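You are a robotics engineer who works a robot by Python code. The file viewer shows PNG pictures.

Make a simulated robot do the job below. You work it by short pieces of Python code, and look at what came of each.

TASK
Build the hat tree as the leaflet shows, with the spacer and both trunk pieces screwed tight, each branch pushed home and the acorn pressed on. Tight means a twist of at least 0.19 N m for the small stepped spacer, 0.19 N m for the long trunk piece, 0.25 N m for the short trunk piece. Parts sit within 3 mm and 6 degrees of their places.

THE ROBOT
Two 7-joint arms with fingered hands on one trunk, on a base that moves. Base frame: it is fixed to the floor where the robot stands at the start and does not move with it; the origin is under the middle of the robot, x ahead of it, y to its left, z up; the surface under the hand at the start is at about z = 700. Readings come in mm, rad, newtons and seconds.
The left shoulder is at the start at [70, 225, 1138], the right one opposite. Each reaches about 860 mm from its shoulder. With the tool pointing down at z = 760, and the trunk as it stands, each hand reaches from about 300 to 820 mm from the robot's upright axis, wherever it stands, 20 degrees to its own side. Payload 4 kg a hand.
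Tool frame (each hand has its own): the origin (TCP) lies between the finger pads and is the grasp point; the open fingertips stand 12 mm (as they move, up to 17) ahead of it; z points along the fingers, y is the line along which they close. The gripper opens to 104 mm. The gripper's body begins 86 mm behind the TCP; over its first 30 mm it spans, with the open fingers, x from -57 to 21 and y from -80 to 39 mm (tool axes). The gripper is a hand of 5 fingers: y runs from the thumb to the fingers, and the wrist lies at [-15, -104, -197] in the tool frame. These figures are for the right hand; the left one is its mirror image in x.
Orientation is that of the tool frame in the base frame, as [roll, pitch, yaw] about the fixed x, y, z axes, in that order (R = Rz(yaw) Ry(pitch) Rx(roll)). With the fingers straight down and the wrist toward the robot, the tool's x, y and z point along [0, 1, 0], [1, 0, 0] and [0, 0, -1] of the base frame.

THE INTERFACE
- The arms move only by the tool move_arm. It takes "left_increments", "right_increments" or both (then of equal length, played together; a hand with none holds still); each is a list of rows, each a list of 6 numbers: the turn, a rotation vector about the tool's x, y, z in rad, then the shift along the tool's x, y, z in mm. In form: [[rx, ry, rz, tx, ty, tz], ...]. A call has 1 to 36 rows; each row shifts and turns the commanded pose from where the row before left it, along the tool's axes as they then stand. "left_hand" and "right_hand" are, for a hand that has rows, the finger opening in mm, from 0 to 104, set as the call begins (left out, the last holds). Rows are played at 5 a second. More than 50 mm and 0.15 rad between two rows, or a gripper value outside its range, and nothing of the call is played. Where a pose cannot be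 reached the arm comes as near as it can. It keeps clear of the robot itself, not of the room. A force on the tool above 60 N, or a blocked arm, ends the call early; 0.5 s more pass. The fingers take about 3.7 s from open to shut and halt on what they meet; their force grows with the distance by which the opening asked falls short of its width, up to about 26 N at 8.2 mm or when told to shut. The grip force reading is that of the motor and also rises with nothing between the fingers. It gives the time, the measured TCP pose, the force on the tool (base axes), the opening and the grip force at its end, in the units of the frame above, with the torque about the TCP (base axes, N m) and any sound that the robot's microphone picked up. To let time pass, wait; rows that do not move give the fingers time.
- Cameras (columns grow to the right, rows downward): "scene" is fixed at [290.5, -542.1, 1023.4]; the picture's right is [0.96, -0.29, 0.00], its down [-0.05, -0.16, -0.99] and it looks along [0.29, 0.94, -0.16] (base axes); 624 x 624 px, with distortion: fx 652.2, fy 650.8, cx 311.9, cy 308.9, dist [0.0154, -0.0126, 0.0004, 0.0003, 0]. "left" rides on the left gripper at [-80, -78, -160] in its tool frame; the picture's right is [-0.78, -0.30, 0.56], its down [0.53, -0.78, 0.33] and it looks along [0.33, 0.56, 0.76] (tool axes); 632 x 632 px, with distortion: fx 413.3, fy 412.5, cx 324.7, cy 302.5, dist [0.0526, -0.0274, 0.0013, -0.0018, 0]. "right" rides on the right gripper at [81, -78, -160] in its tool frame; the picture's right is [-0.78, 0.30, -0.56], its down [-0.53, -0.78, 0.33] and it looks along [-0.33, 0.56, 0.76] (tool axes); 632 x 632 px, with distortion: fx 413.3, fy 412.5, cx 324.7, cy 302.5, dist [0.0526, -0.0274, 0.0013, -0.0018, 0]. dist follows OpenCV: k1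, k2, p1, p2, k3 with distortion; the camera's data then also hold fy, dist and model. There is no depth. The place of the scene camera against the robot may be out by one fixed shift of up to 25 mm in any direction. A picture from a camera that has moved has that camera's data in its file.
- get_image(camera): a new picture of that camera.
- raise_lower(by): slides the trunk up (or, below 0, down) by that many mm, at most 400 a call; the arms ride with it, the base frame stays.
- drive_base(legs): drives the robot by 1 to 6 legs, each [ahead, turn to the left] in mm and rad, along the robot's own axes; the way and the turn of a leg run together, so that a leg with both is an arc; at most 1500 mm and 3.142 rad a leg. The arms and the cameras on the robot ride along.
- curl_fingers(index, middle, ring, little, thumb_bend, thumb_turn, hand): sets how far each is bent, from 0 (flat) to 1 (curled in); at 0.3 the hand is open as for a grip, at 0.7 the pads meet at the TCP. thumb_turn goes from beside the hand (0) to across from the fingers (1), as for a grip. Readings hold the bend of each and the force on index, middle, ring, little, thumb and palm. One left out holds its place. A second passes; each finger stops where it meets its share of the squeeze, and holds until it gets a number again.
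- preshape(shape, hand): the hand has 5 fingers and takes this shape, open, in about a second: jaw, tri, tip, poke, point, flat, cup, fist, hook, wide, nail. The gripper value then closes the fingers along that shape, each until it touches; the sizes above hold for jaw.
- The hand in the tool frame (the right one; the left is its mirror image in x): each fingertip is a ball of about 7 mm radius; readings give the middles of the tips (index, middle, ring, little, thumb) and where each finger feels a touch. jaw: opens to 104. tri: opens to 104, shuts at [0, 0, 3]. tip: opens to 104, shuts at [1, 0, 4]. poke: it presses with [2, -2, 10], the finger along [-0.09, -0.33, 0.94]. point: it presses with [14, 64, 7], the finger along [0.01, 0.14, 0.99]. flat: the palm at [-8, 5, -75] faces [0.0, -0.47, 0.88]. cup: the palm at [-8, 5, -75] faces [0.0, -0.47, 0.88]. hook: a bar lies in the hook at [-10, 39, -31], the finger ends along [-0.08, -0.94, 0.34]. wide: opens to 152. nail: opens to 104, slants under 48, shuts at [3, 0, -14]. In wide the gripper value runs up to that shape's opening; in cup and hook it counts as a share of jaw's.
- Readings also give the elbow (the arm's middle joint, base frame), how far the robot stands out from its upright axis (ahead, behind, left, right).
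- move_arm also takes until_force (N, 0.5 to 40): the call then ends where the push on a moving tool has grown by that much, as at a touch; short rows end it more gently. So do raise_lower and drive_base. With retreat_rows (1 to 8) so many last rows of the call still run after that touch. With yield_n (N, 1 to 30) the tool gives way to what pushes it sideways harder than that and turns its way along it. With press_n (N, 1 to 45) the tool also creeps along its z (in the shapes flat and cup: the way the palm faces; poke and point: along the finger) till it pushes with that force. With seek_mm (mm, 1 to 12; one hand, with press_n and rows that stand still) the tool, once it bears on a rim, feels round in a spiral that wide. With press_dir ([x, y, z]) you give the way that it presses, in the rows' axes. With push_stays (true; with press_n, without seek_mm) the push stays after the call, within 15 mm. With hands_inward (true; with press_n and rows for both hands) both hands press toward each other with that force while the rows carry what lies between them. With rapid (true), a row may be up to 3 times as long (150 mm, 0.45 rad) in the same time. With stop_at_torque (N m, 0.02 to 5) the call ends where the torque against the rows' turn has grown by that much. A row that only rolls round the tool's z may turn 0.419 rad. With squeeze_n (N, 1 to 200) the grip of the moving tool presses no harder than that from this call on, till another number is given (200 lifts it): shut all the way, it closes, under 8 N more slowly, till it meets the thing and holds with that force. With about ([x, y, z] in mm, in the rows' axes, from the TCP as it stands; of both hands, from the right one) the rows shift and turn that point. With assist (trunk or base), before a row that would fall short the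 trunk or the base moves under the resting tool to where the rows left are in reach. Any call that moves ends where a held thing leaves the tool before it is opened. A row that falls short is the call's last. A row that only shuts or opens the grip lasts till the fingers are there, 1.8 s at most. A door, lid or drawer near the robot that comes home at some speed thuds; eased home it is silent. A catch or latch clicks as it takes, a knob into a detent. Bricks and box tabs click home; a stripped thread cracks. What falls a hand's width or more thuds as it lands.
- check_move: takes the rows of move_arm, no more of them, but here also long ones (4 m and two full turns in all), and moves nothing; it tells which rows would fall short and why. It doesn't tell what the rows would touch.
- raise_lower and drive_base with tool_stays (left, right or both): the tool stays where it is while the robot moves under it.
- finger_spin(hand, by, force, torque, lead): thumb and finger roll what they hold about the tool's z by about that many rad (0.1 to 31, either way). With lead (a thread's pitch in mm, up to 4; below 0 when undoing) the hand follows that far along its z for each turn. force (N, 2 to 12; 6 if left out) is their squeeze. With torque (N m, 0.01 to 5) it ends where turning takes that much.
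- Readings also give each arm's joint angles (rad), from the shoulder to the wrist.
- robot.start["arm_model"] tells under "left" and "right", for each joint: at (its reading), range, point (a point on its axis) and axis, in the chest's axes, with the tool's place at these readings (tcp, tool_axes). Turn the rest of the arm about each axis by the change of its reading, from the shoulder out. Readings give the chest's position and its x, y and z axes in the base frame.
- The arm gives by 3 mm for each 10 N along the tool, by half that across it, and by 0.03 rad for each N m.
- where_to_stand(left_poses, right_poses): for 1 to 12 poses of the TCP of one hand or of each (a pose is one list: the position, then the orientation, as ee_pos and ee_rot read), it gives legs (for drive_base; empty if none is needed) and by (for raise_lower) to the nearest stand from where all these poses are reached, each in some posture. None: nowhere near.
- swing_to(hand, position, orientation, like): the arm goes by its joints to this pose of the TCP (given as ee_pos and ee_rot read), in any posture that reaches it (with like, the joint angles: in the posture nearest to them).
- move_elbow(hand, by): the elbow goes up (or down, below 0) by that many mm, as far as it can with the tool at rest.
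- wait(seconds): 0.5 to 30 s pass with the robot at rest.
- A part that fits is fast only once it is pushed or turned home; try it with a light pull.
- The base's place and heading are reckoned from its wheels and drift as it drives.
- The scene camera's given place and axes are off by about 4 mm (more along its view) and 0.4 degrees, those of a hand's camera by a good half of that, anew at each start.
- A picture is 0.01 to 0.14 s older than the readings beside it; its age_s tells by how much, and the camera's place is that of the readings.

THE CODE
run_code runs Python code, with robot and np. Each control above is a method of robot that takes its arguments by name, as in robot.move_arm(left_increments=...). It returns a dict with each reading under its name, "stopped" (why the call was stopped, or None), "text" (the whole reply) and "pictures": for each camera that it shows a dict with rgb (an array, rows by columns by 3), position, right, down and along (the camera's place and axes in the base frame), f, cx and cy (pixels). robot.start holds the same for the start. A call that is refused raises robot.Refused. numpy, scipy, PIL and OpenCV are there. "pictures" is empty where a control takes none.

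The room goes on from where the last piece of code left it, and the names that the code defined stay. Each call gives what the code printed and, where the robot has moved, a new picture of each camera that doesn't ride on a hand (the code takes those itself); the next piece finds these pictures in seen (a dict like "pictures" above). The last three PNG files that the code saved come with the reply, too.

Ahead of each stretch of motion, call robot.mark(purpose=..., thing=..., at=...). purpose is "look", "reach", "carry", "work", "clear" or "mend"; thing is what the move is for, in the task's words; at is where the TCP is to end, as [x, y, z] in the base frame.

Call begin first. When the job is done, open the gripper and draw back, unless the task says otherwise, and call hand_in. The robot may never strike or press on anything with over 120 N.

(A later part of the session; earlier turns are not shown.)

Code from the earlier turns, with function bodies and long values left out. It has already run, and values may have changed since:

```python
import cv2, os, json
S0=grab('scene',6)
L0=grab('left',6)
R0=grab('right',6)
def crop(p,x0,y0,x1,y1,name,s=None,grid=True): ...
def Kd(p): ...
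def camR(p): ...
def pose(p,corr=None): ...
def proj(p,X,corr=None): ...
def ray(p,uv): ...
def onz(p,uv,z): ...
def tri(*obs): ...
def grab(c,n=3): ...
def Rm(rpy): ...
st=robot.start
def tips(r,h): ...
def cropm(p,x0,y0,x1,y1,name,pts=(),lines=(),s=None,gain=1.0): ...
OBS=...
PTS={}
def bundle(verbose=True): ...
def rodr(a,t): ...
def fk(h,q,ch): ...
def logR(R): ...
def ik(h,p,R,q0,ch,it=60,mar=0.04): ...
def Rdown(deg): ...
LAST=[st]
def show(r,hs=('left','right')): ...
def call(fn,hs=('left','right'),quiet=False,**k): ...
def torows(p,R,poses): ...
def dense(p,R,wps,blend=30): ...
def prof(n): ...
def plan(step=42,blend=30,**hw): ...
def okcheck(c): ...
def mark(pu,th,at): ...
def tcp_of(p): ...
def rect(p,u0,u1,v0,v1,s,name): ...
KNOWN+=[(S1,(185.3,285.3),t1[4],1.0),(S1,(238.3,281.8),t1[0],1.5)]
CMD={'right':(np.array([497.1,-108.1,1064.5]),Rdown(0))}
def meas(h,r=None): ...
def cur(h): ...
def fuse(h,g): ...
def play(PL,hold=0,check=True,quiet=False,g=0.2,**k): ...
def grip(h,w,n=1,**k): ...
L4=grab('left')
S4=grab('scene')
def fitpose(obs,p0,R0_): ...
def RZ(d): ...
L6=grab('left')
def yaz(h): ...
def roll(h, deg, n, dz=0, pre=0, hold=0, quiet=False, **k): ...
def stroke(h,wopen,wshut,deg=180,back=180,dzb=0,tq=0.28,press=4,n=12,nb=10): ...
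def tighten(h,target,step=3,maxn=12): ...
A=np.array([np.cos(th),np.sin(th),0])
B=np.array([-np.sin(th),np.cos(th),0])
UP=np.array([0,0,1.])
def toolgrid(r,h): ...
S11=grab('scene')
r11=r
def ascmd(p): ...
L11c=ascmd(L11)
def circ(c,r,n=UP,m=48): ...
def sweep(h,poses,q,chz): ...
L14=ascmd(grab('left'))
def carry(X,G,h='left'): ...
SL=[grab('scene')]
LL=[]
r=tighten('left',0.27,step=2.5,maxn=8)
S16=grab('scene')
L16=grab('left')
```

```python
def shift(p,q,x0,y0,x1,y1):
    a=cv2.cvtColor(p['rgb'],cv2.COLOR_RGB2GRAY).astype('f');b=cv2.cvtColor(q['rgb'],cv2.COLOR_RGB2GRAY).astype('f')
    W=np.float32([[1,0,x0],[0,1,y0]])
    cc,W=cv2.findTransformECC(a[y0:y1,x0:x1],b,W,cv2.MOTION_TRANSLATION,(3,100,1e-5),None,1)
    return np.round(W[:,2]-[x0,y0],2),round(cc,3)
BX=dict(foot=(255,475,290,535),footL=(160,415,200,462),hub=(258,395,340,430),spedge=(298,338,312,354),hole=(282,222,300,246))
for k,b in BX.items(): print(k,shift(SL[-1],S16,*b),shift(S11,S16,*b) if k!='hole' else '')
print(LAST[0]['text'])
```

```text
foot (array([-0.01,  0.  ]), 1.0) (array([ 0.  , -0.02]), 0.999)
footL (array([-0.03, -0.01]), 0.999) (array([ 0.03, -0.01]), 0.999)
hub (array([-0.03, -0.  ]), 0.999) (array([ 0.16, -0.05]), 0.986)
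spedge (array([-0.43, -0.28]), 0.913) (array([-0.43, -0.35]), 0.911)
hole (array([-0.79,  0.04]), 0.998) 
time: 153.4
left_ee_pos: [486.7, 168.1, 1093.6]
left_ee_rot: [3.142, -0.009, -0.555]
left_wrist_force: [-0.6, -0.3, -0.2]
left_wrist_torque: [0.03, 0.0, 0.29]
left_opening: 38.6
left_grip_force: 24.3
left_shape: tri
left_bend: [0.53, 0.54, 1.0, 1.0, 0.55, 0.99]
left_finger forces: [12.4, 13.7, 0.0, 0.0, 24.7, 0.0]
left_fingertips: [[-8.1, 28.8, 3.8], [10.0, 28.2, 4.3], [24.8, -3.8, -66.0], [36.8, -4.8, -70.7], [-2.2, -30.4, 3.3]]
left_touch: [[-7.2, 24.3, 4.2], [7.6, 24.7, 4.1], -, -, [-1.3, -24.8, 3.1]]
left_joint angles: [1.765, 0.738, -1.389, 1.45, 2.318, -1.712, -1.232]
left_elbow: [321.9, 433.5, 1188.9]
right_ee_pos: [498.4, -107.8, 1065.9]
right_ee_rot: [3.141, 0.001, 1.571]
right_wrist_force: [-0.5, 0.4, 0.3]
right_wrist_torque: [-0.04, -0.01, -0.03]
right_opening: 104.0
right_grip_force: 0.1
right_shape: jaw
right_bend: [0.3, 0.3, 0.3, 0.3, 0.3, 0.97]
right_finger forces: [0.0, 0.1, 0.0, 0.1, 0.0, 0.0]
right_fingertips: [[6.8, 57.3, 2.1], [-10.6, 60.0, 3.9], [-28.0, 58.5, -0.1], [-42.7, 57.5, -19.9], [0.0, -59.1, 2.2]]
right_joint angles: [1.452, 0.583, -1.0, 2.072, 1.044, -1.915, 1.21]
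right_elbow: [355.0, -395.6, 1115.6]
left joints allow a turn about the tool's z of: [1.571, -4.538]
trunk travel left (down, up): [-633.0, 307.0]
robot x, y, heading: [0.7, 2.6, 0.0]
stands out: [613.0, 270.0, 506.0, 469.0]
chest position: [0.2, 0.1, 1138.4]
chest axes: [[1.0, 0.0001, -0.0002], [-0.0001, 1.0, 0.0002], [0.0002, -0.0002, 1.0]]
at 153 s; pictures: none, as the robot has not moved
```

```python
def unit(v): v=np.array(v,float); return v/np.linalg.norm(v)
def dirn(az,el): a,e=np.radians([az,el]); return np.array([np.cos(a)*np.cos(e),np.sin(a)*np.cos(e),np.sin(e)])
def seg(a,b,ra,rb,n): return [list(np.array(a,float)*(1-t)+np.array(b,float)*t)+[ra*(1-t)+rb*t] for t in np.linspace(0,1,n)]
def handsph(h,w):
    t=w/2+7; S=[]
    ch=[[(0,-t,3,8),(0,-(t*.72+15),-17,10),(-3,-(34+.25*t),-50,12),(-5,-30,-72,18),(-3,-22,-92,16)],
        [(-9,t,4,8),(-10,t*.75+16,-11,9),(-11,t*.4+31,-35,10),(-13,30,-78,10)],
        [(9,t,4,8),(9,t*.75+20,-9,9),(8,t*.35+42,-35,10),(8,32,-78,10)],
        [(25,-6,-58,8),(25,3,-35,9),(26,30,-35,9),(28,29,-80,10)],
        [(36,-8,-63,7),(39,3,-44,8),(43,22,-42,8),(48,22,-82,10)],
        [(-8,22,-85,14),(-3,-40,-120,18)],[(17,22,-85,15),(15,-40,-120,20)],[(43,16,-86,14),(35,-40,-118,20)],
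        [(15,-66,-143,33),(15,-104,-197,43)],[(-86,-87,-172,25),(-20,-80,-160,8)]]
    for c in ch:
        for a,b in zip(c[:-1],c[1:]): S+=seg(a[:3],b[:3],a[3],b[3],4)
    S=np.array(S)
    if h=='right': S[:,0]*=-1
    return S
def handw(h,p,R,w=30):
    S=handsph(h,w); return np.c_[S[:,:3]@R.T+p,S[:,3]]
def armw(sh,el,wr): return np.array(seg(sh,el,50,48,8)+seg(el,wr,46,40,9))
def dcap(S,a,b,r):
    a=np.array(a,float);b=np.array(b,float);t=np.clip((S[:,:3]-a)@(b-a)/((b-a)@(b-a)),0,1)
    return (np.linalg.norm(S[:,:3]-a-t[:,None]*(b-a),axis=1)-S[:,3]-r).min()
def dleaf(S):
    o=PTS['lf_tr'];dn=unit(PTS['lf_br']-o);X=S[:,:3]-o
    Q=np.clip(X@B,0,425)[:,None]*B+np.clip(X@dn,0,300)[:,None]*dn
    return (np.linalg.norm(X-Q,axis=1)-S[:,3]).min()
CAP={'tree':([484.5,167.8,720],[484.5,167.8,1290],26),'spacer':([484.5,167.8,720],[484.5,167.8,860],41)}
def clear(S,skip=()):
    d={k:dcap(S,*v) for k,v in CAP.items() if k not in skip}
    d['leaf']=dleaf(S); d['wall']=(880-S[:,:3]@A-S[:,3]).min()
    k=min(d,key=d.get); return round(float(d[k])),k
def Rax(d,roll_):
    # tool z against d; tool y is horizontal-tangential(CCW) at roll 0, and down/outward at roll +90
    z=-unit(d);t=unit(np.cross(UP,d));u=np.cross(t,d); y=t*np.cos(np.radians(roll_))+u*np.sin(np.radians(roll_)); return np.array([np.cross(y,z),y,z]).T
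def ikw(h,p,R,stand,seeds=None):
    x,y,hd,chz=stand; M=RZ(hd); o=np.array([x,y,0.]); best=None
    for q0 in seeds or [st['left_joint angles'],st['right_joint angles'],[1.7,0.7,-1.4,1.45,2.0,-1.2,-0.5]]:
        q,e,mg=ik(h,M.T@(p-o),M.T@R,q0,[0,0,chz])
        sc=mg-e
        if best is None or sc>best[0]: best=(sc,q,e,mg)
    Ps=fk(h,best[1],[0,0,chz])[2]@M.T+o
    return best[1],best[2],best[3],armw(Ps[1],Ps[3],Ps[5])
AX=np.array([484.5,167.8,0])
import time;t0=time.time()
for d_ in (60,110):
  for nm,h,az,z,gl,chz in [('h2','left',53,1005,65,1280),('h3','left',141,1045,65,1280),('h1','right',233,965,65,1280),('h4','right',321,1085,65,1280),('l350','right',9,1275,45,1400),('l110','right',129,1275,45,1400),('l230','right',249,1233,45,1400)]:
    out=[]
    for ro in range(-180,180,30):
        d=dirn(az,48);p=AX+26*dirn(az,0)+[0,0,z]+gl*d;R=Rax(d,ro)
        q,e,mg,arm=ikw(h,p,R,(d_*A[0],d_*A[1],19,chz))
        if e<1: out.append((ro,round(float(mg),2),clear(np.r_[arm,handw(h,p,R,20)])[0]))
    print(d_,nm,out)
print(time.time()-t0)
```

```text
60 h2 [(-180, 0.72, 28), (-150, 0.47, 22), (-120, 0.14, 19), (60, 0.25, 23), (90, 0.44, 21), (120, 0.64, 23), (150, 0.79, 29)]
60 h3 [(-90, 0.12, 17), (-60, 0.27, 17), (-30, 0.4, 22), (0, 0.48, 28), (30, 0.5, 29), (60, 0.44, 23), (90, 0.33, 21)]
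60 h1 [(-180, 0.24, 28), (-150, 0.17, 22), (-120, 0.11, 17), (-90, 0.06, 17), (-60, 0.05, 19), (-30, 0.08, 22), (0, 0.14, 28), (30, 0.09, 29), (60, 0.27, 23), (90, 0.3, 21), (120, 0.31, 23), (150, 0.29, 29)]
60 h4 [(-90, 0.28, 17), (-60, 0.58, 19), (-30, 0.79, 22), (0, 0.62, 28), (30, 0.57, 29), (60, 0.6, 23), (90, 0.42, 21), (120, 0.27, 23), (150, 0.09, 29)]
60 l350 [(-30, 0.07, 16), (0, 0.32, 20), (30, 0.43, 21), (60, 0.4, 17), (90, 0.28, 16), (120, 0.08, 17)]
60 l110 [(-180, 0.25, 20), (-150, 0.06, 16), (60, 0.11, 17), (90, 0.34, 16), (120, 0.43, 17), (150, 0.38, 21)]
60 l230 [(-180, 0.4, 16), (-150, 0.29, 9), (-120, 0.13, 4), (90, 0.39, 7), (120, 0.46, 10), (150, 0.46, 16)]
110 h2 [(-180, 0.82, 28), (-150, 0.57, 22), (-120, 0.28, 19), (30, 0.12, 29), (60, 0.31, 23), (90, 0.47, 21), (120, 0.66, 23), (150, 0.7, 29)]
110 h3 [(-60, 0.11, 17), (-30, 0.23, 22), (0, 0.3, 28), (30, 0.31, 29), (60, 0.27, 23), (90, 0.17, 21)]
110 h1 [(-180, 0.08, 28), (0, 0.06, 28), (30, 0.11, 29), (60, 0.14, 23), (90, 0.16, 21), (120, 0.15, 23), (150, 0.13, 29)]
110 h4 [(-120, 0.14, 17), (-90, 0.38, 17), (-60, 0.67, 19), (-30, 0.59, 22), (0, 0.43, 28), (30, 0.38, 29), (60, 0.45, 23), (90, 0.46, 21), (120, 0.35, 23), (150, 0.13, 29)]
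110 l350 [(-30, 0.21, 16), (0, 0.42, 20), (30, 0.5, 21), (60, 0.45, 17), (90, 0.33, 16), (120, 0.15, 17)]
110 l110 [(-180, 0.19, 20), (60, 0.16, 17), (90, 0.37, 16), (120, 0.42, 17), (150, 0.35, 21)]
110 l230 [(-180, 0.22, 16), (-150, 0.11, 9), (90, 0.23, 7), (120, 0.29, 10), (150, 0.29, 16)]
6.833282709121704
at 153 s; pictures: none, as the robot has not moved
```

```python
CMD['left']=(np.array([485,167.8,1094.3]),CMD['left'][1])
mark('clear','long trunk piece',(385,285,1090))
r=grip('left',62,quiet=True)
r=play(plan(left=[((485,168,1185),Rdown(-105)),((410,262,1180),Rdown(-72)),((385,285,1090),Rdown(-60))],blend=30),hold=1)
S17=grab('scene');L17=grab('left');r17=r
cropm(L17,0,0,632,632,'a.png',[(484.3,167.6,z) for z in (905,1110,1157)],gain=1.3,s=2)
cropm(S17,220,30,380,310,'b.png',[(484.3,167.6,z) for z in (905,1110,1157)],gain=1.3)
```

```text
t 157.6 stopped: None
  left [387.0, 284.8, 1089.2] z [-0.001, 0.0, -1.0] yaz -60.0 F [0.3, 0.0, 0.4] T [0.0, 0.02, -0.03] open 64.2 grip 0.0 ff [0.1, 0.0, 0.1, 0.1, 0.0, 0.1]
   {"left joints allow a turn about the tool's z of": [2.793, -3.316]}
   meas-cmd [ 2.  -0.2 -0.8] [0.   0.07 0.02]
at 158 s; pictures: scene, a.png, b.png
```

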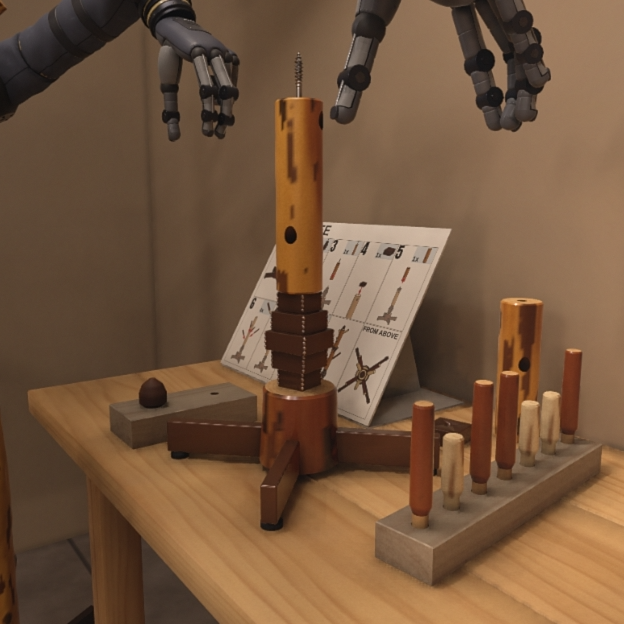

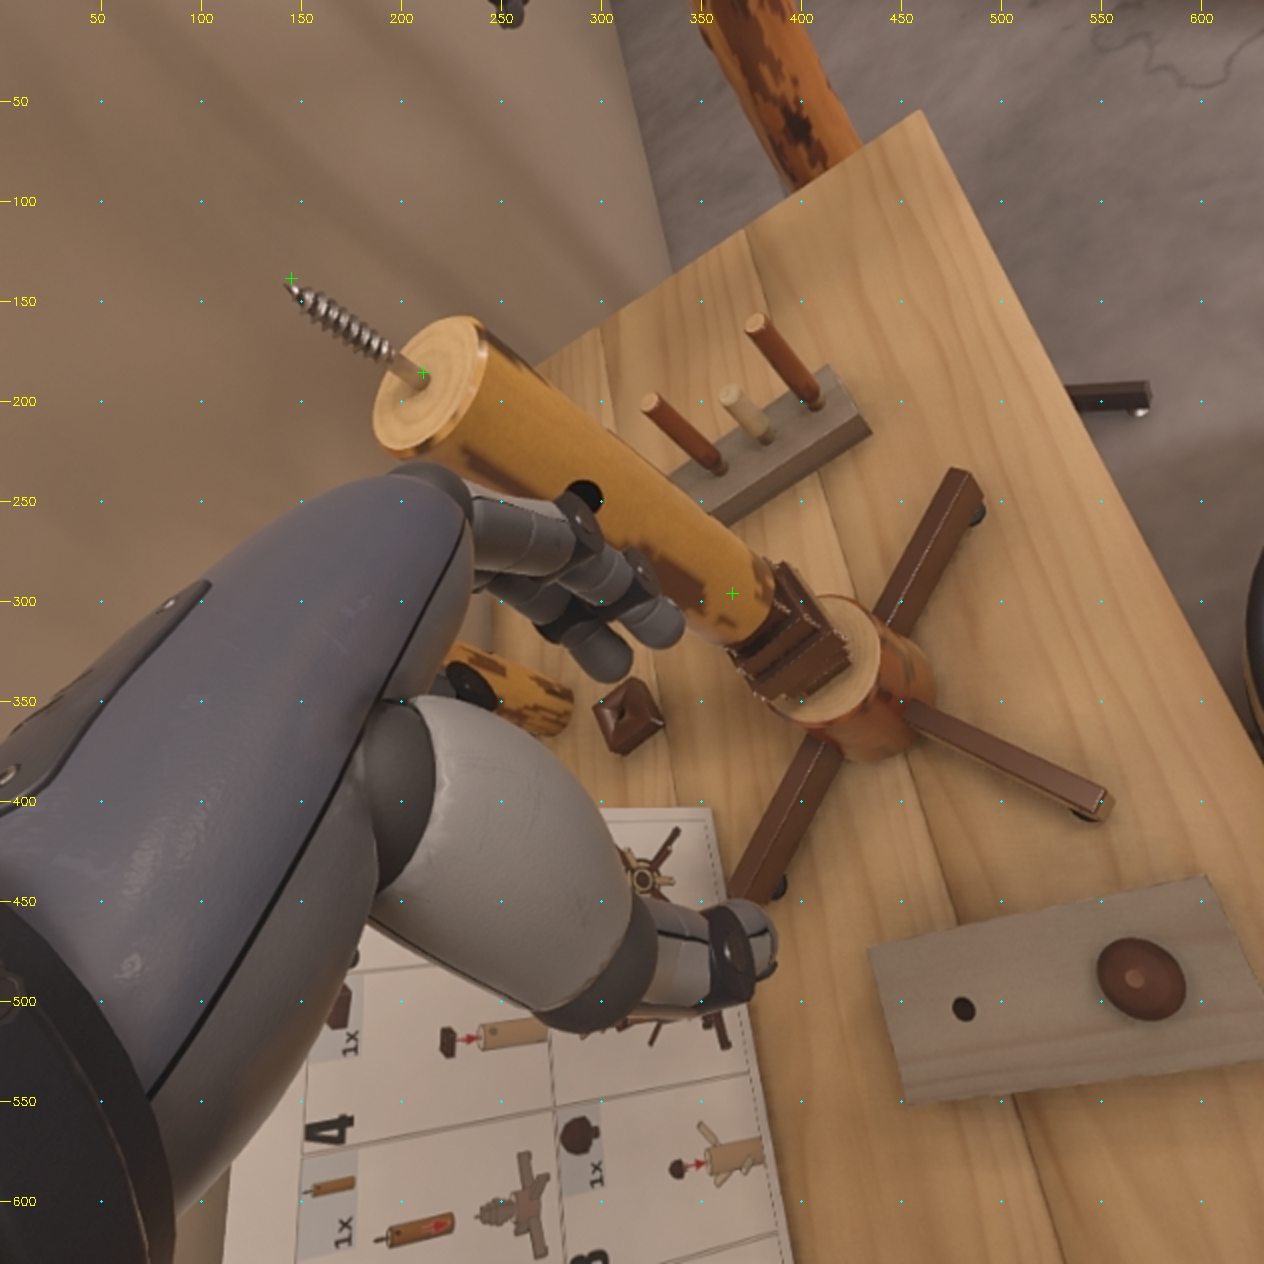

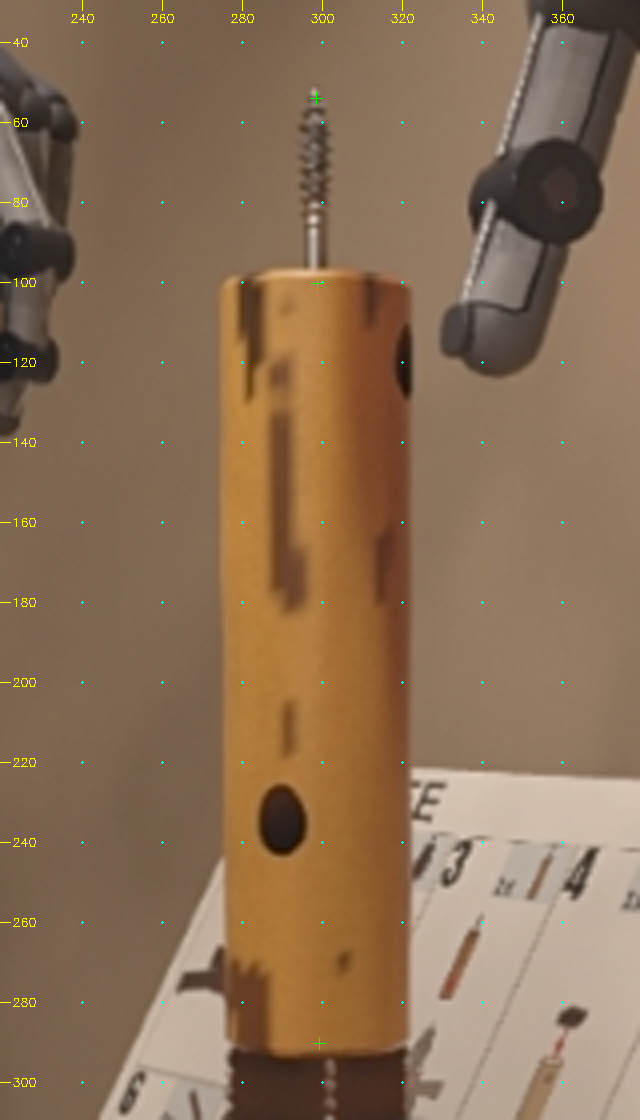

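```python
cropm(L14,0,0,632,632,'a.png',gain=1.5,s=2)
cropm(LL[0],0,0,632,632,'b.png',gain=1.3,s=2)
print(r17['left_elbow'],r17['right_elbow'])
def bear(p,uv):
    o,v=ray(p,uv); return o[:2],v[:2]/np.linalg.norm(v[:2])
def isect(*o):
    M=np.zeros((2,2));b=np.zeros(2)
    for p,uv in o:
        c,v=bear(p,uv);N=np.eye(2)-np.outer(v,v);M+=N;b+=N@c
    return np.linalg.solve(M,b)
X=isect((L17,(395,50)),(R0,(490,470)),(LL[-1],(140,238)));print('right stand',X,X@A[:2],X@B[:2])
X=isect((L14,(235,500)),(S0,(-5,600)));print('left stand',X,X@A[:2],X@B[:2])
```

```text
[119.1, 553.7, 1158.8] [355.0, -395.6, 1115.6]
right stand [ 594.44 -440.83] 417.4647088568593 -611.0684191359973
left stand [ 51.49 677.19] 270.2478479566512 623.0574748058325
at 158 s; pictures: a.png, b.png
```

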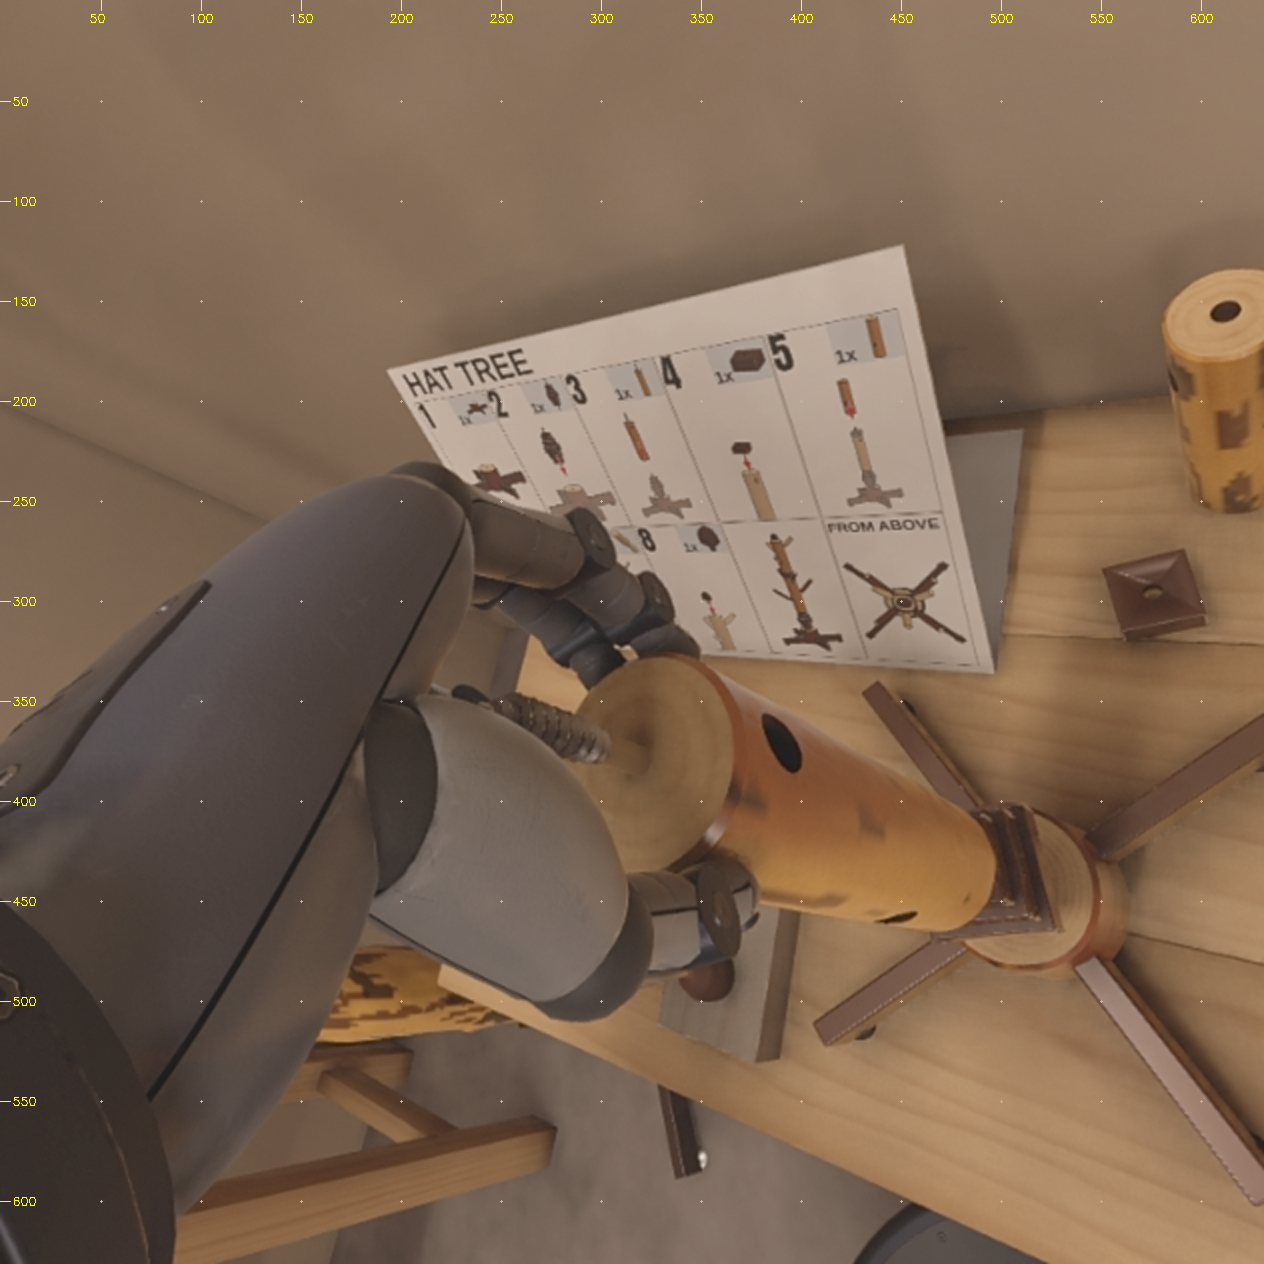

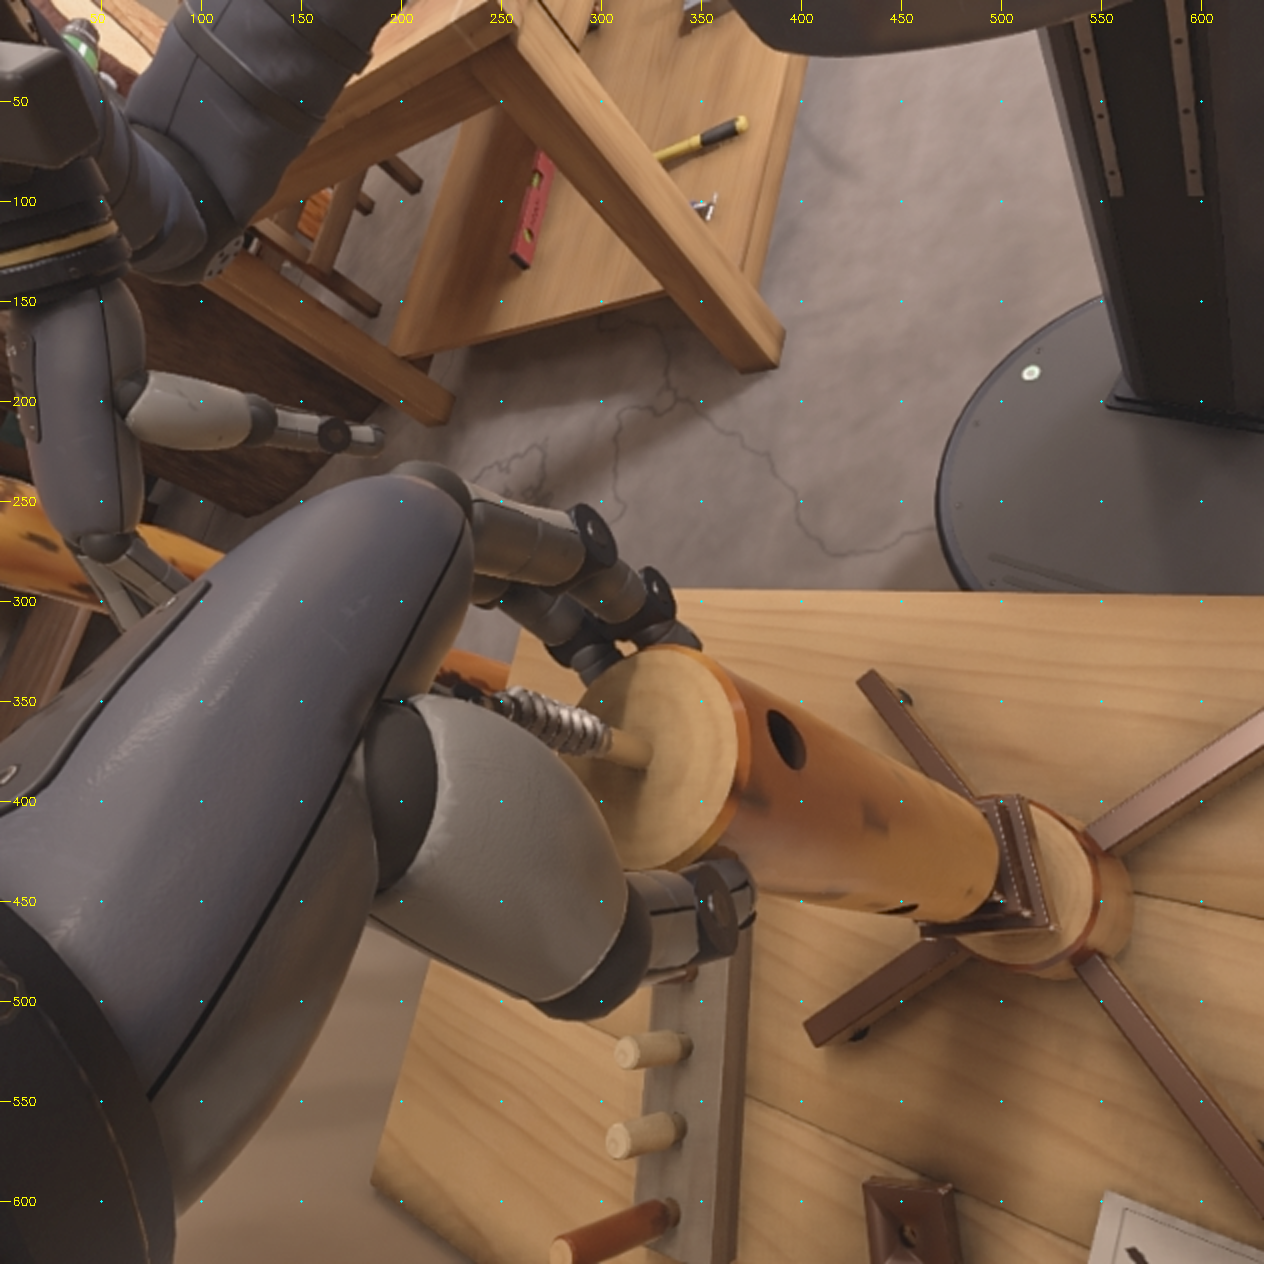

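```python
for z in (0,30,80): print(z,onz(L14,(350,578),z),onz(L14,(338,586),z),onz(L14,(329,543),z),'| right',onz(L17,(569,204),z),onz(L17,(574,191),z),onz(L17,(533,193),z))
print(tri((L17,(569,204)),(R0,(170,567))))
for uv in [(180,474),(175,520),(178,497),(245,517)]: print(ray(L14,uv))
for uv in [(0,410),(10,500),(19,620),(2,5)]: print(ray(S0,uv))
for uv in [(372,50),(410,30)]: print(ray(L17,uv))
print(isect((L14,(180,474)),(S0,(19,620))),isect((L14,(175,520)),(S0,(19,620))))
cropm(S17,0,0,200,200,'a.png',gain=1.6);cropm(S0,0,0,60,60,'b.png',gain=1.6,s=10)
```

```text
0 [-138.01  559.06    0.  ] [-182.4   581.33    0.  ] [-109.43  670.17    0.  ] | right [ 367.44 -448.69    0.  ] [ 353.07 -489.67    0.  ] [ 461.31 -512.28    0.  ]
30 [-123.08  547.43   30.  ] [-166.44  569.18   30.  ] [-95.16 655.97  30.  ] | right [ 365.31 -430.37   30.  ] [ 351.28 -470.36   30.  ] [ 456.92 -492.42   30.  ]
80 [-98.19 528.05  80.  ] [-139.83  548.94   80.  ] [-71.38 632.29  80.  ] | right [ 361.75 -399.83   80.  ] [ 348.3  -438.18   80.  ] [ 449.59 -459.33   80.  ]
(array([ 370.59, -419.16,   41.77]), [[-2.4, 1.7], [0.4, 2.5]])
(array([ 505.3 ,   58.12, 1292.37]), array([-0.42,  0.66, -0.62]))
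(array([ 505.3 ,   58.12, 1292.37]), array([-0.49,  0.61, -0.62]))
(array([ 505.3 ,   58.12, 1292.37]), array([-0.45,  0.64, -0.62]))
(array([ 505.3 ,   58.12, 1292.37]), array([-0.43,  0.54, -0.72]))
(array([ 287.22, -529.55, 1006.37]), array([-0.16,  0.95, -0.29]))
(array([ 287.22, -529.55, 1006.37]), array([-0.15,  0.9 , -0.4 ]))
(array([ 287.22, -529.55, 1006.37]), array([-0.14,  0.84, -0.53]))
(array([ 287.22, -529.55, 1006.37]), array([-0.12,  0.96,  0.24]))
(array([ 278.67,  313.24, 1247.31]), array([ 0.37, -0.77, -0.53]))
(array([ 278.67,  313.24, 1247.31]), array([ 0.29, -0.79, -0.54]))
[ 79.6  730.91] [108.22 557.14]
at 158 s; pictures: a.png, b.png
```

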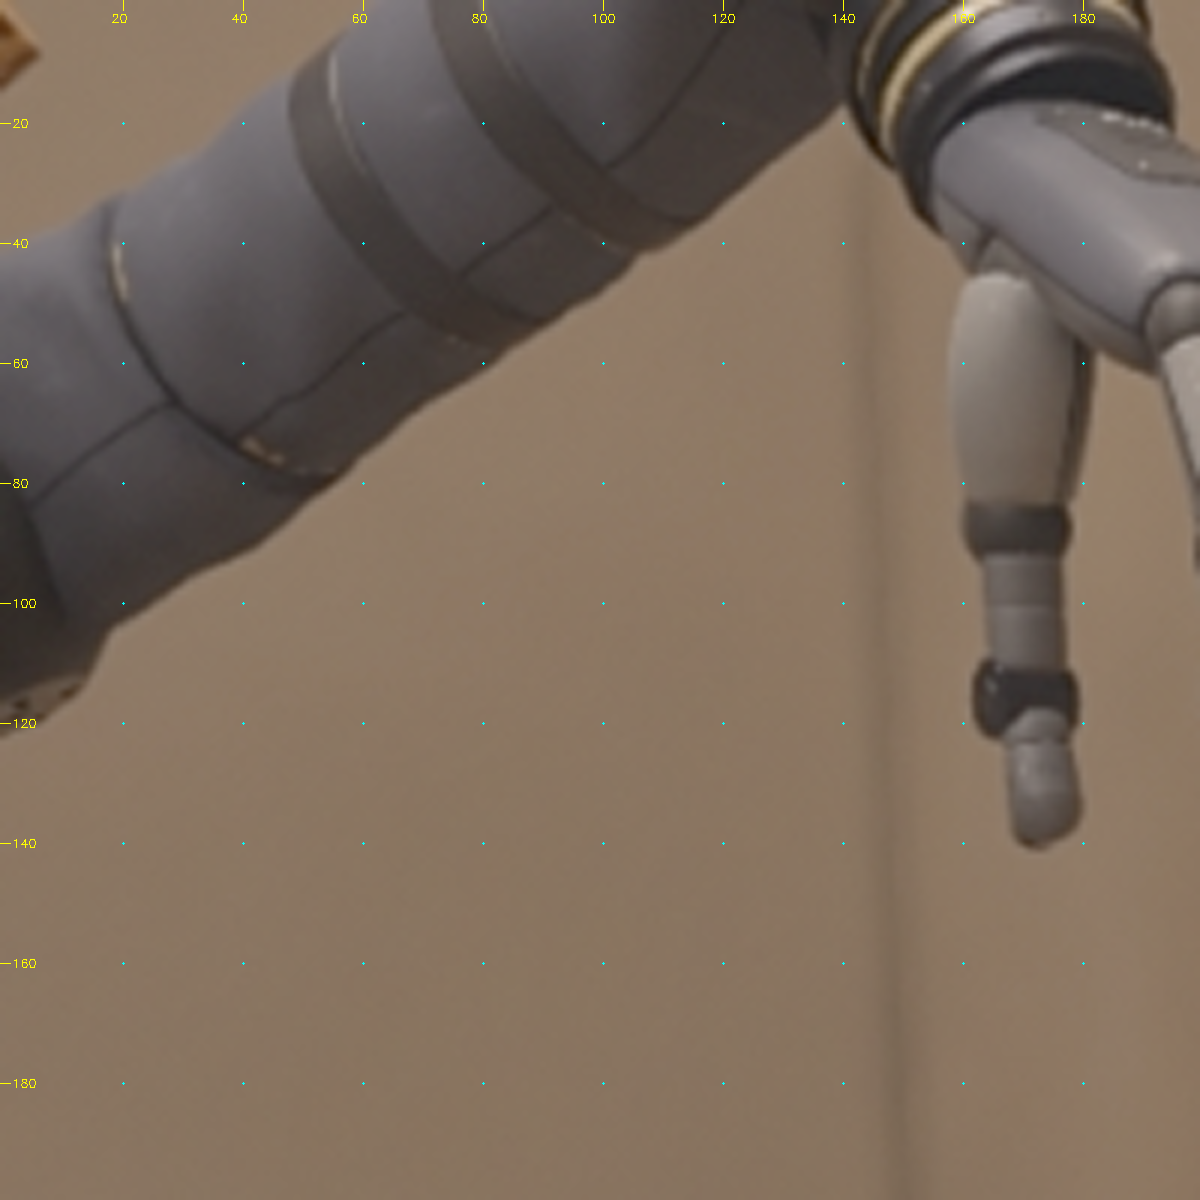

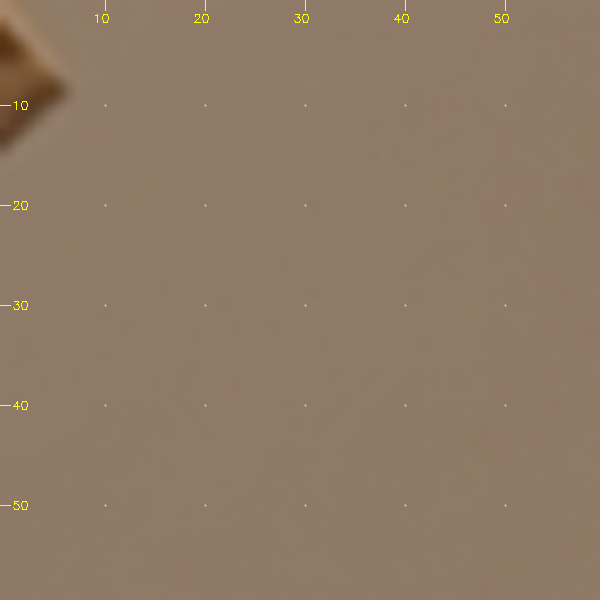

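```python
RS=np.array([594,-441,0.]);LS=np.array([25,742,0.])
for p in (L16,LL[0],L17,R0): print([ (z,np.round(proj(p,RS+[0,0,z])).tolist()) for z in (700,900,1000,1100,1200,1300)])
for p in (L14,L4,L6,L0): print([ (z,np.round(proj(p,LS+[0,0,z])).tolist()) for z in (700,900,1000,1100,1200,1300)])
cropm(L16,0,0,300,330,'a.png',[RS+[0,0,z] for z in (700,800,900,1000)],gain=1.4)
R17=grab('right');cropm(R17,0,0,632,632,'b.png',gain=1.4,s=2)
```

```text
[(700, [218.0, 316.0]), (900, [131.0, 282.0]), (1000, [72.0, 259.0]), (1100, [-4.0, 229.0]), (1200, [-102.0, 191.0]), (1300, [-221.0, 143.0])]
[(700, [218.0, 334.0]), (900, [132.0, 304.0]), (1000, [73.0, 283.0]), (1100, [-2.0, 257.0]), (1200, [-98.0, 223.0]), (1300, [-216.0, 180.0])]
[(700, [398.0, 51.0]), (900, [346.0, -48.0]), (1000, [309.0, -116.0]), (1100, [263.0, -199.0]), (1200, [205.0, -290.0]), (1300, [153.0, -321.0])]
[(700, [379.0, 470.0]), (900, [492.0, 467.0]), (1000, [582.0, 465.0]), (1100, [713.0, 461.0]), (1200, [897.0, 449.0]), (1300, [754.0, 366.0])]
[(700, [149.0, 495.0]), (900, [44.0, 498.0]), (1000, [-27.0, 500.0]), (1100, [-115.0, 501.0]), (1200, [-220.0, 499.0]), (1300, [-311.0, 484.0])]
[(700, [49.0, 813.0]), (900, [-82.0, 802.0]), (1000, [254.0, 374.0]), (1100, [4262.0, -3101.0]), (1200, [76040.0, -54947.0]), (1300, [12517041.0, -7732816.0])]
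[(700, [-1.0, 761.0]), (900, [-145.0, 764.0]), (1000, [96.0, 492.0]), (1100, [2821.0, -1460.0]), (1200, [38123.0, -22407.0]), (1300, [1777578.0, -908488.0])]
[(700, [351.0, 841.0]), (900, [1278.0, -7951.0]), (1000, [50386.0, -229639.0]), (1100, [27769970157.0, -83894644387.0]), (1200, [-176420.0, 385633.0]), (1300, [-3715.0, 6985.0])]
at 158 s; pictures: a.png, b.png
```

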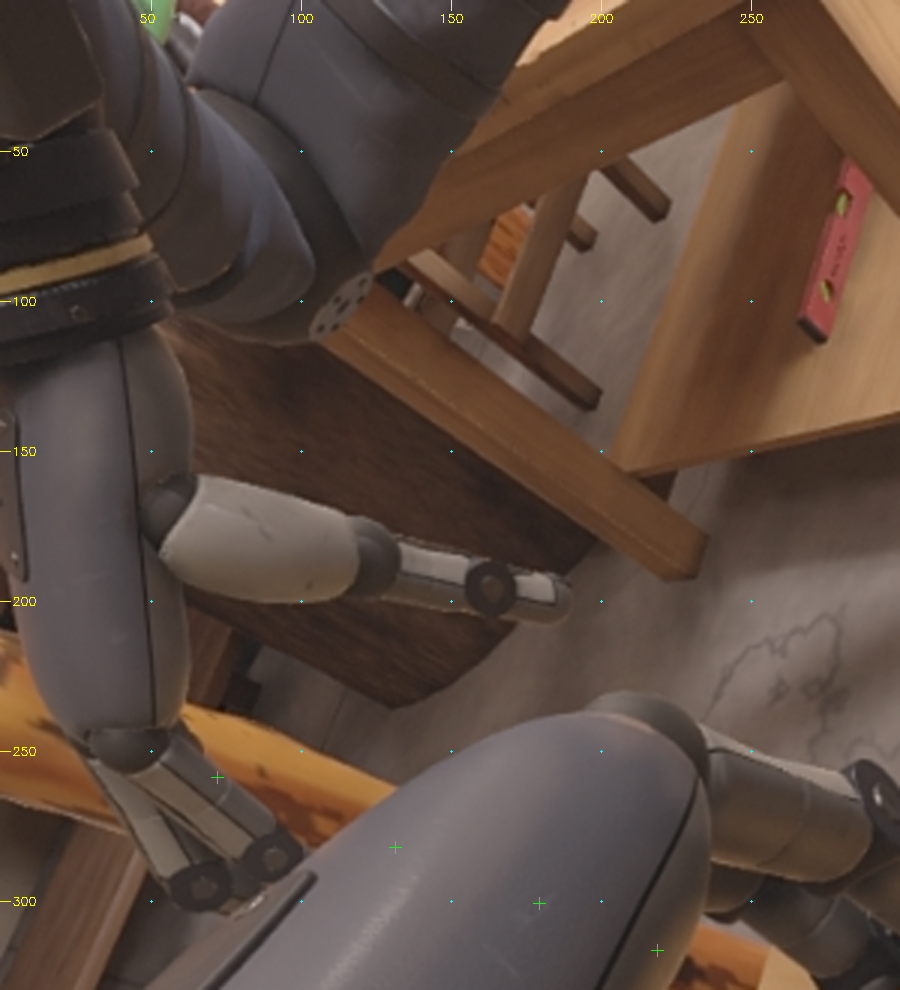

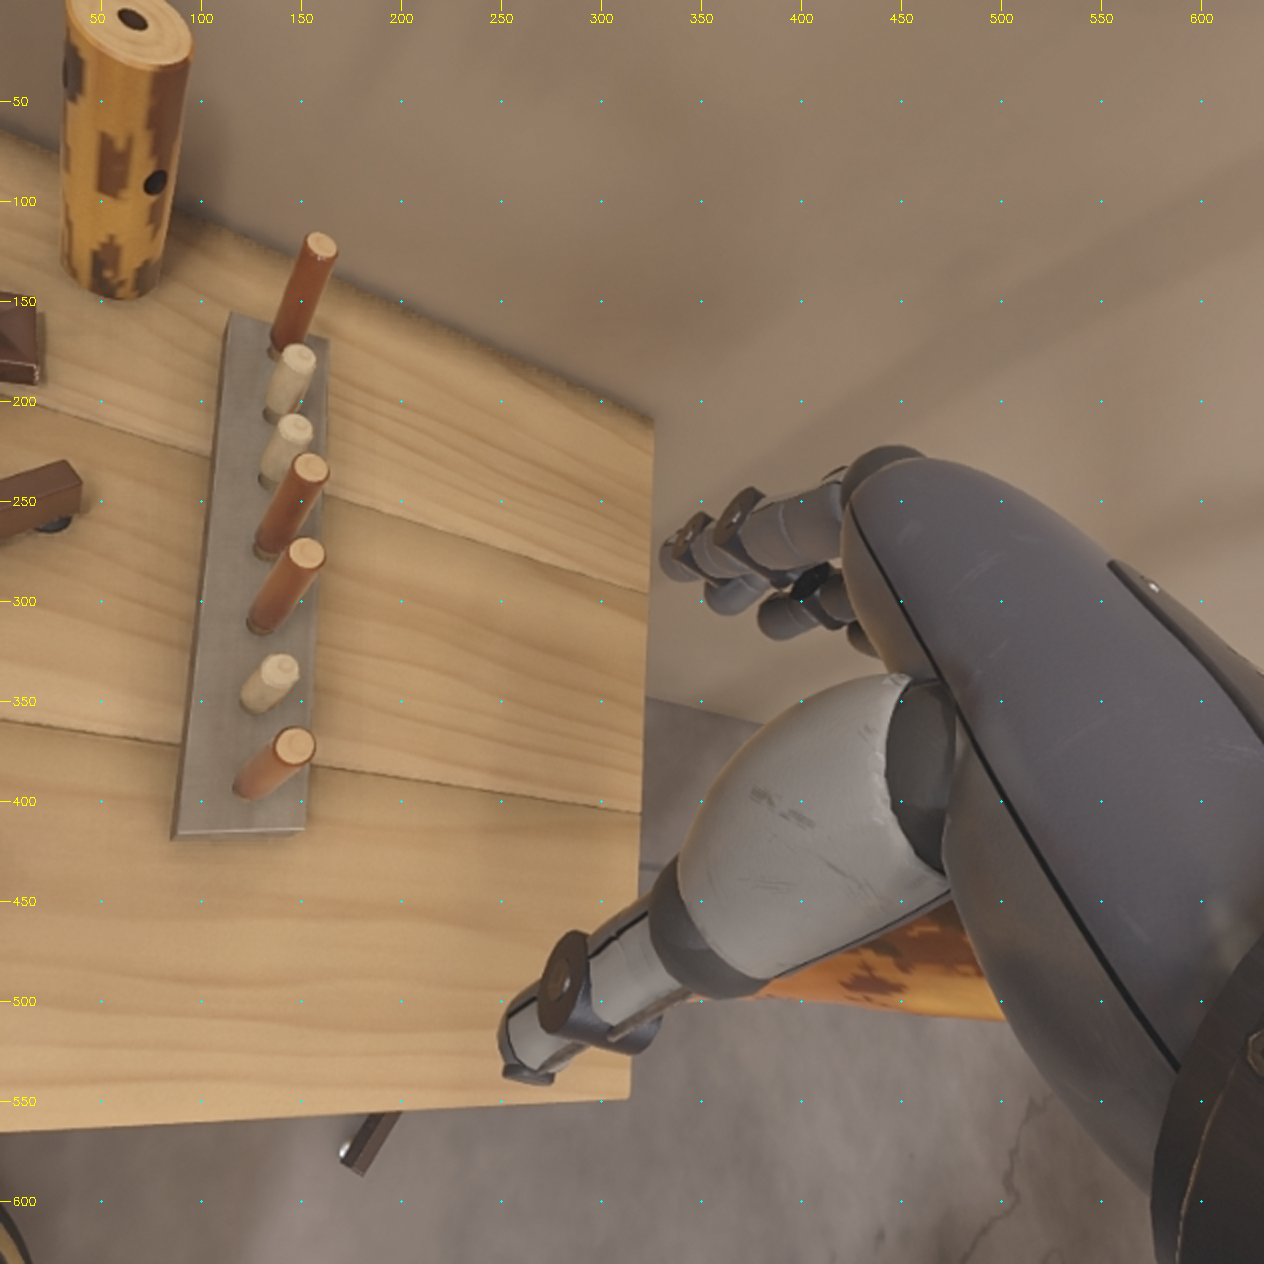

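```python
cropm(LL[-1],0,40,200,280,'a.png',[RS+[0,0,z] for z in (900,1000,1100)],gain=1.4)
OBS['lf_tr'][1]=(L0,(351.6,85.3));OBS['lf_br'][1]=(L0,(546.8,286.3))
OBS['lf_tr'].append((L14,(451,122)));OBS['lf_br'].append((L14,(496.5,335.5)))
OBS['long_top'].append((L11c,(400.5,408)));OBS['long_tip'].append((L11c,(362.5,395)));OBS['short_top']+=[(L11c,(467.7,303)),(L14,(612.5,155.3))]
OBS['hub']=[(S0,(299,385.2)),(L4,(498,399.8))];OBS['hhole']=[(S4,(214.3,393.3)),(L4,(320.5,490)),(L17,(481.5,504.3))]
OBS['b0'].append((L17,(377,161.5)));OBS['b2'].append((L17,(325.5,201.3)));OBS['b6'].append((L11c,(601,203.5)));OBS['acorn_top'].append((L17,(566.5,488.5)))
OBS['stud']=[(S17,(297.9,51.5)),(L17,(141.5,140.5))]
t11=tips(r11,'left');KNOWN+=[(S11,(445,221),t11[4],1.2)]
bundle()
for p,uv,z in [(R17,(323,347),0),(R17,(380,360),0),(R17,(326,210),701),(R17,(314,549),701),(L17,(459,54.5),701)]:
    X=onz(p,uv,z); print(X,X@A,X@B)
```

```text
scene [-0.17 -0.3  -0.1 ] [-3.77 13.43 19.26]
left [ 0.05 -0.17  0.08] [-0.31 -0.81  0.87]
right [ 0.01 -0.22 -0.1 ] [-3.06 -0.82  0.08]
short_top [776.6  176.56 881.01] [[-0.1, -0.3], [-0.3, 0.1], [-0.3, 0.3], [-0.1, -0.2], [0.3, 0.2]]
short_hole [769.22 152.98 804.72] [[0.1, -0.0], [-0.0, 0.0]]
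long_top [752.89 251.38 906.86] [[0.1, -0.8], [0.8, 0.8], [-0.4, -0.3]]
long_tip [751.87 250.7  953.87] [[-0.1, -0.2], [-0.4, 0.2], [0.3, -0.2]]
sp_top [412.17 350.16 849.27] [[0.2, -0.0], [0.0, 0.1]]
sp_tip [412.05 349.7  875.65] [[-0.4, 0.2], [0.1, 0.1], [-0.1, -0.3]]
sp_c1 [402.07 327.71 850.2 ] [[0.0, -0.1], [-0.1, -0.1], [0.1, 0.1]]
sp_c2 [434.91 339.07 848.87] [[-0.2, 0.3], [0.3, -0.2], [-0.4, -0.1]]
sp_c3 [390.51 360.43 849.59] [[0.2, -0.4], [-0.4, -0.0], [0.4, 0.2]]
sp_m1 [396.05 315.48 806.84] [[0.0, -0.4], [-0.6, 0.2], [0.5, 0.1]]
sp_m2 [447.42 333.07 805.98] [[0.8, -0.1], [0.0, 0.4], [0.0, 0.0]]
sp_m3 [377.89 366.92 805.07] [[0.1, -0.6], [-0.7, 0.0], [0.7, 0.3]]
b0 [527.32 -57.85 840.82] [[0.2, -0.0], [-0.2, -0.4], [0.8, -0.4]]
b1 [567.63 -36.71 801.3 ] [[-0.1, 0.0], [0.0, -0.0]]
b2 [608.62 -16.   840.97] [[-0.2, 0.5], [-0.2, -0.3], [-0.5, -0.7]]
b3 [648.95   5.06 841.61] [[0.1, -0.1], [-0.1, 0.1]]
b4 [689.5   26.2  801.35] [[0.1, -0.1], [-0.1, 0.1]]
b5 [730.24  47.89 801.01] [[-0.5, 0.3], [0.5, -0.3]]
b6 [771.16  67.79 841.26] [[-0.3, 0.1], [-0.3, 0.2], [-0.2, -0.4]]
lf_tr [742.8  300.99 965.39] [[-0.3, 0.1], [-0.9, -0.3], [0.7, 0.8]]
lf_br [602.12 253.24 706.88] [[-1.6, 0.6], [-0.8, -0.2], [-0.1, -0.7], [0.7, 0.5]]
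hold [467.31 328.43 739.41] [[-0.0, -0.0], [-0.2, 0.4], [0.3, -0.3]]
rk1 [493.9  -42.13 733.06] [[0.4, -0.1], [-0.3, 0.3]]
rk2 [521.11 -94.49 734.55] [[-0.4, 0.1], [0.3, -0.3]]
rk3 [805.25  52.43 733.95] [[-0.0, 0.0], [0.0, -0.0]]
rk4 [777.55 103.4  733.81] [[-0.2, 0.3], [-0.2, -0.2]]
acorn_top [329.19 321.19 777.1 ] [[0.0, -0.1], [-0.1, -0.3], [0.6, -0.3]]
long_h1 [732.57 264.25 761.96] [[-0.5, 0.9], [0.5, -0.5]]
hub [484.96 168.05 796.52] [[0.5, -0.1], [-0.1, 0.3]]
hhole [413.78 351.39 738.8 ] [[0.5, 0.3], [-0.6, 0.1], [0.3, -0.3]]
stud [ 484.5   169.57 1159.04] [[-0.0, 0.0], [-0.0, -0.0]]
[[-1.1, -0.5], [1.7, -0.1], [0.7, -0.9], [1.4, -1.8], [-1.3, 1.0], [-0.5, 0.4], [1.2, 0.3], [-0.5, 0.8], [0.9, 0.9], [0.2, 0.5]]
[1136.93 -615.78    0.  ] 872.844034120268 -953.9061201334405
[1229.39 -874.92    0.  ] 875.4166929985774 -1229.0334444727496
[ 973.65 -188.12  701.  ] 858.4927199130781 -496.3576845322292
[ 467.98 -361.9   701.  ] 323.8006763842897 -495.11241964691226
[ 471.32 -361.62  701.  ] 327.0418798798378 -495.94056746759725
at 158 s; pictures: a.png
```

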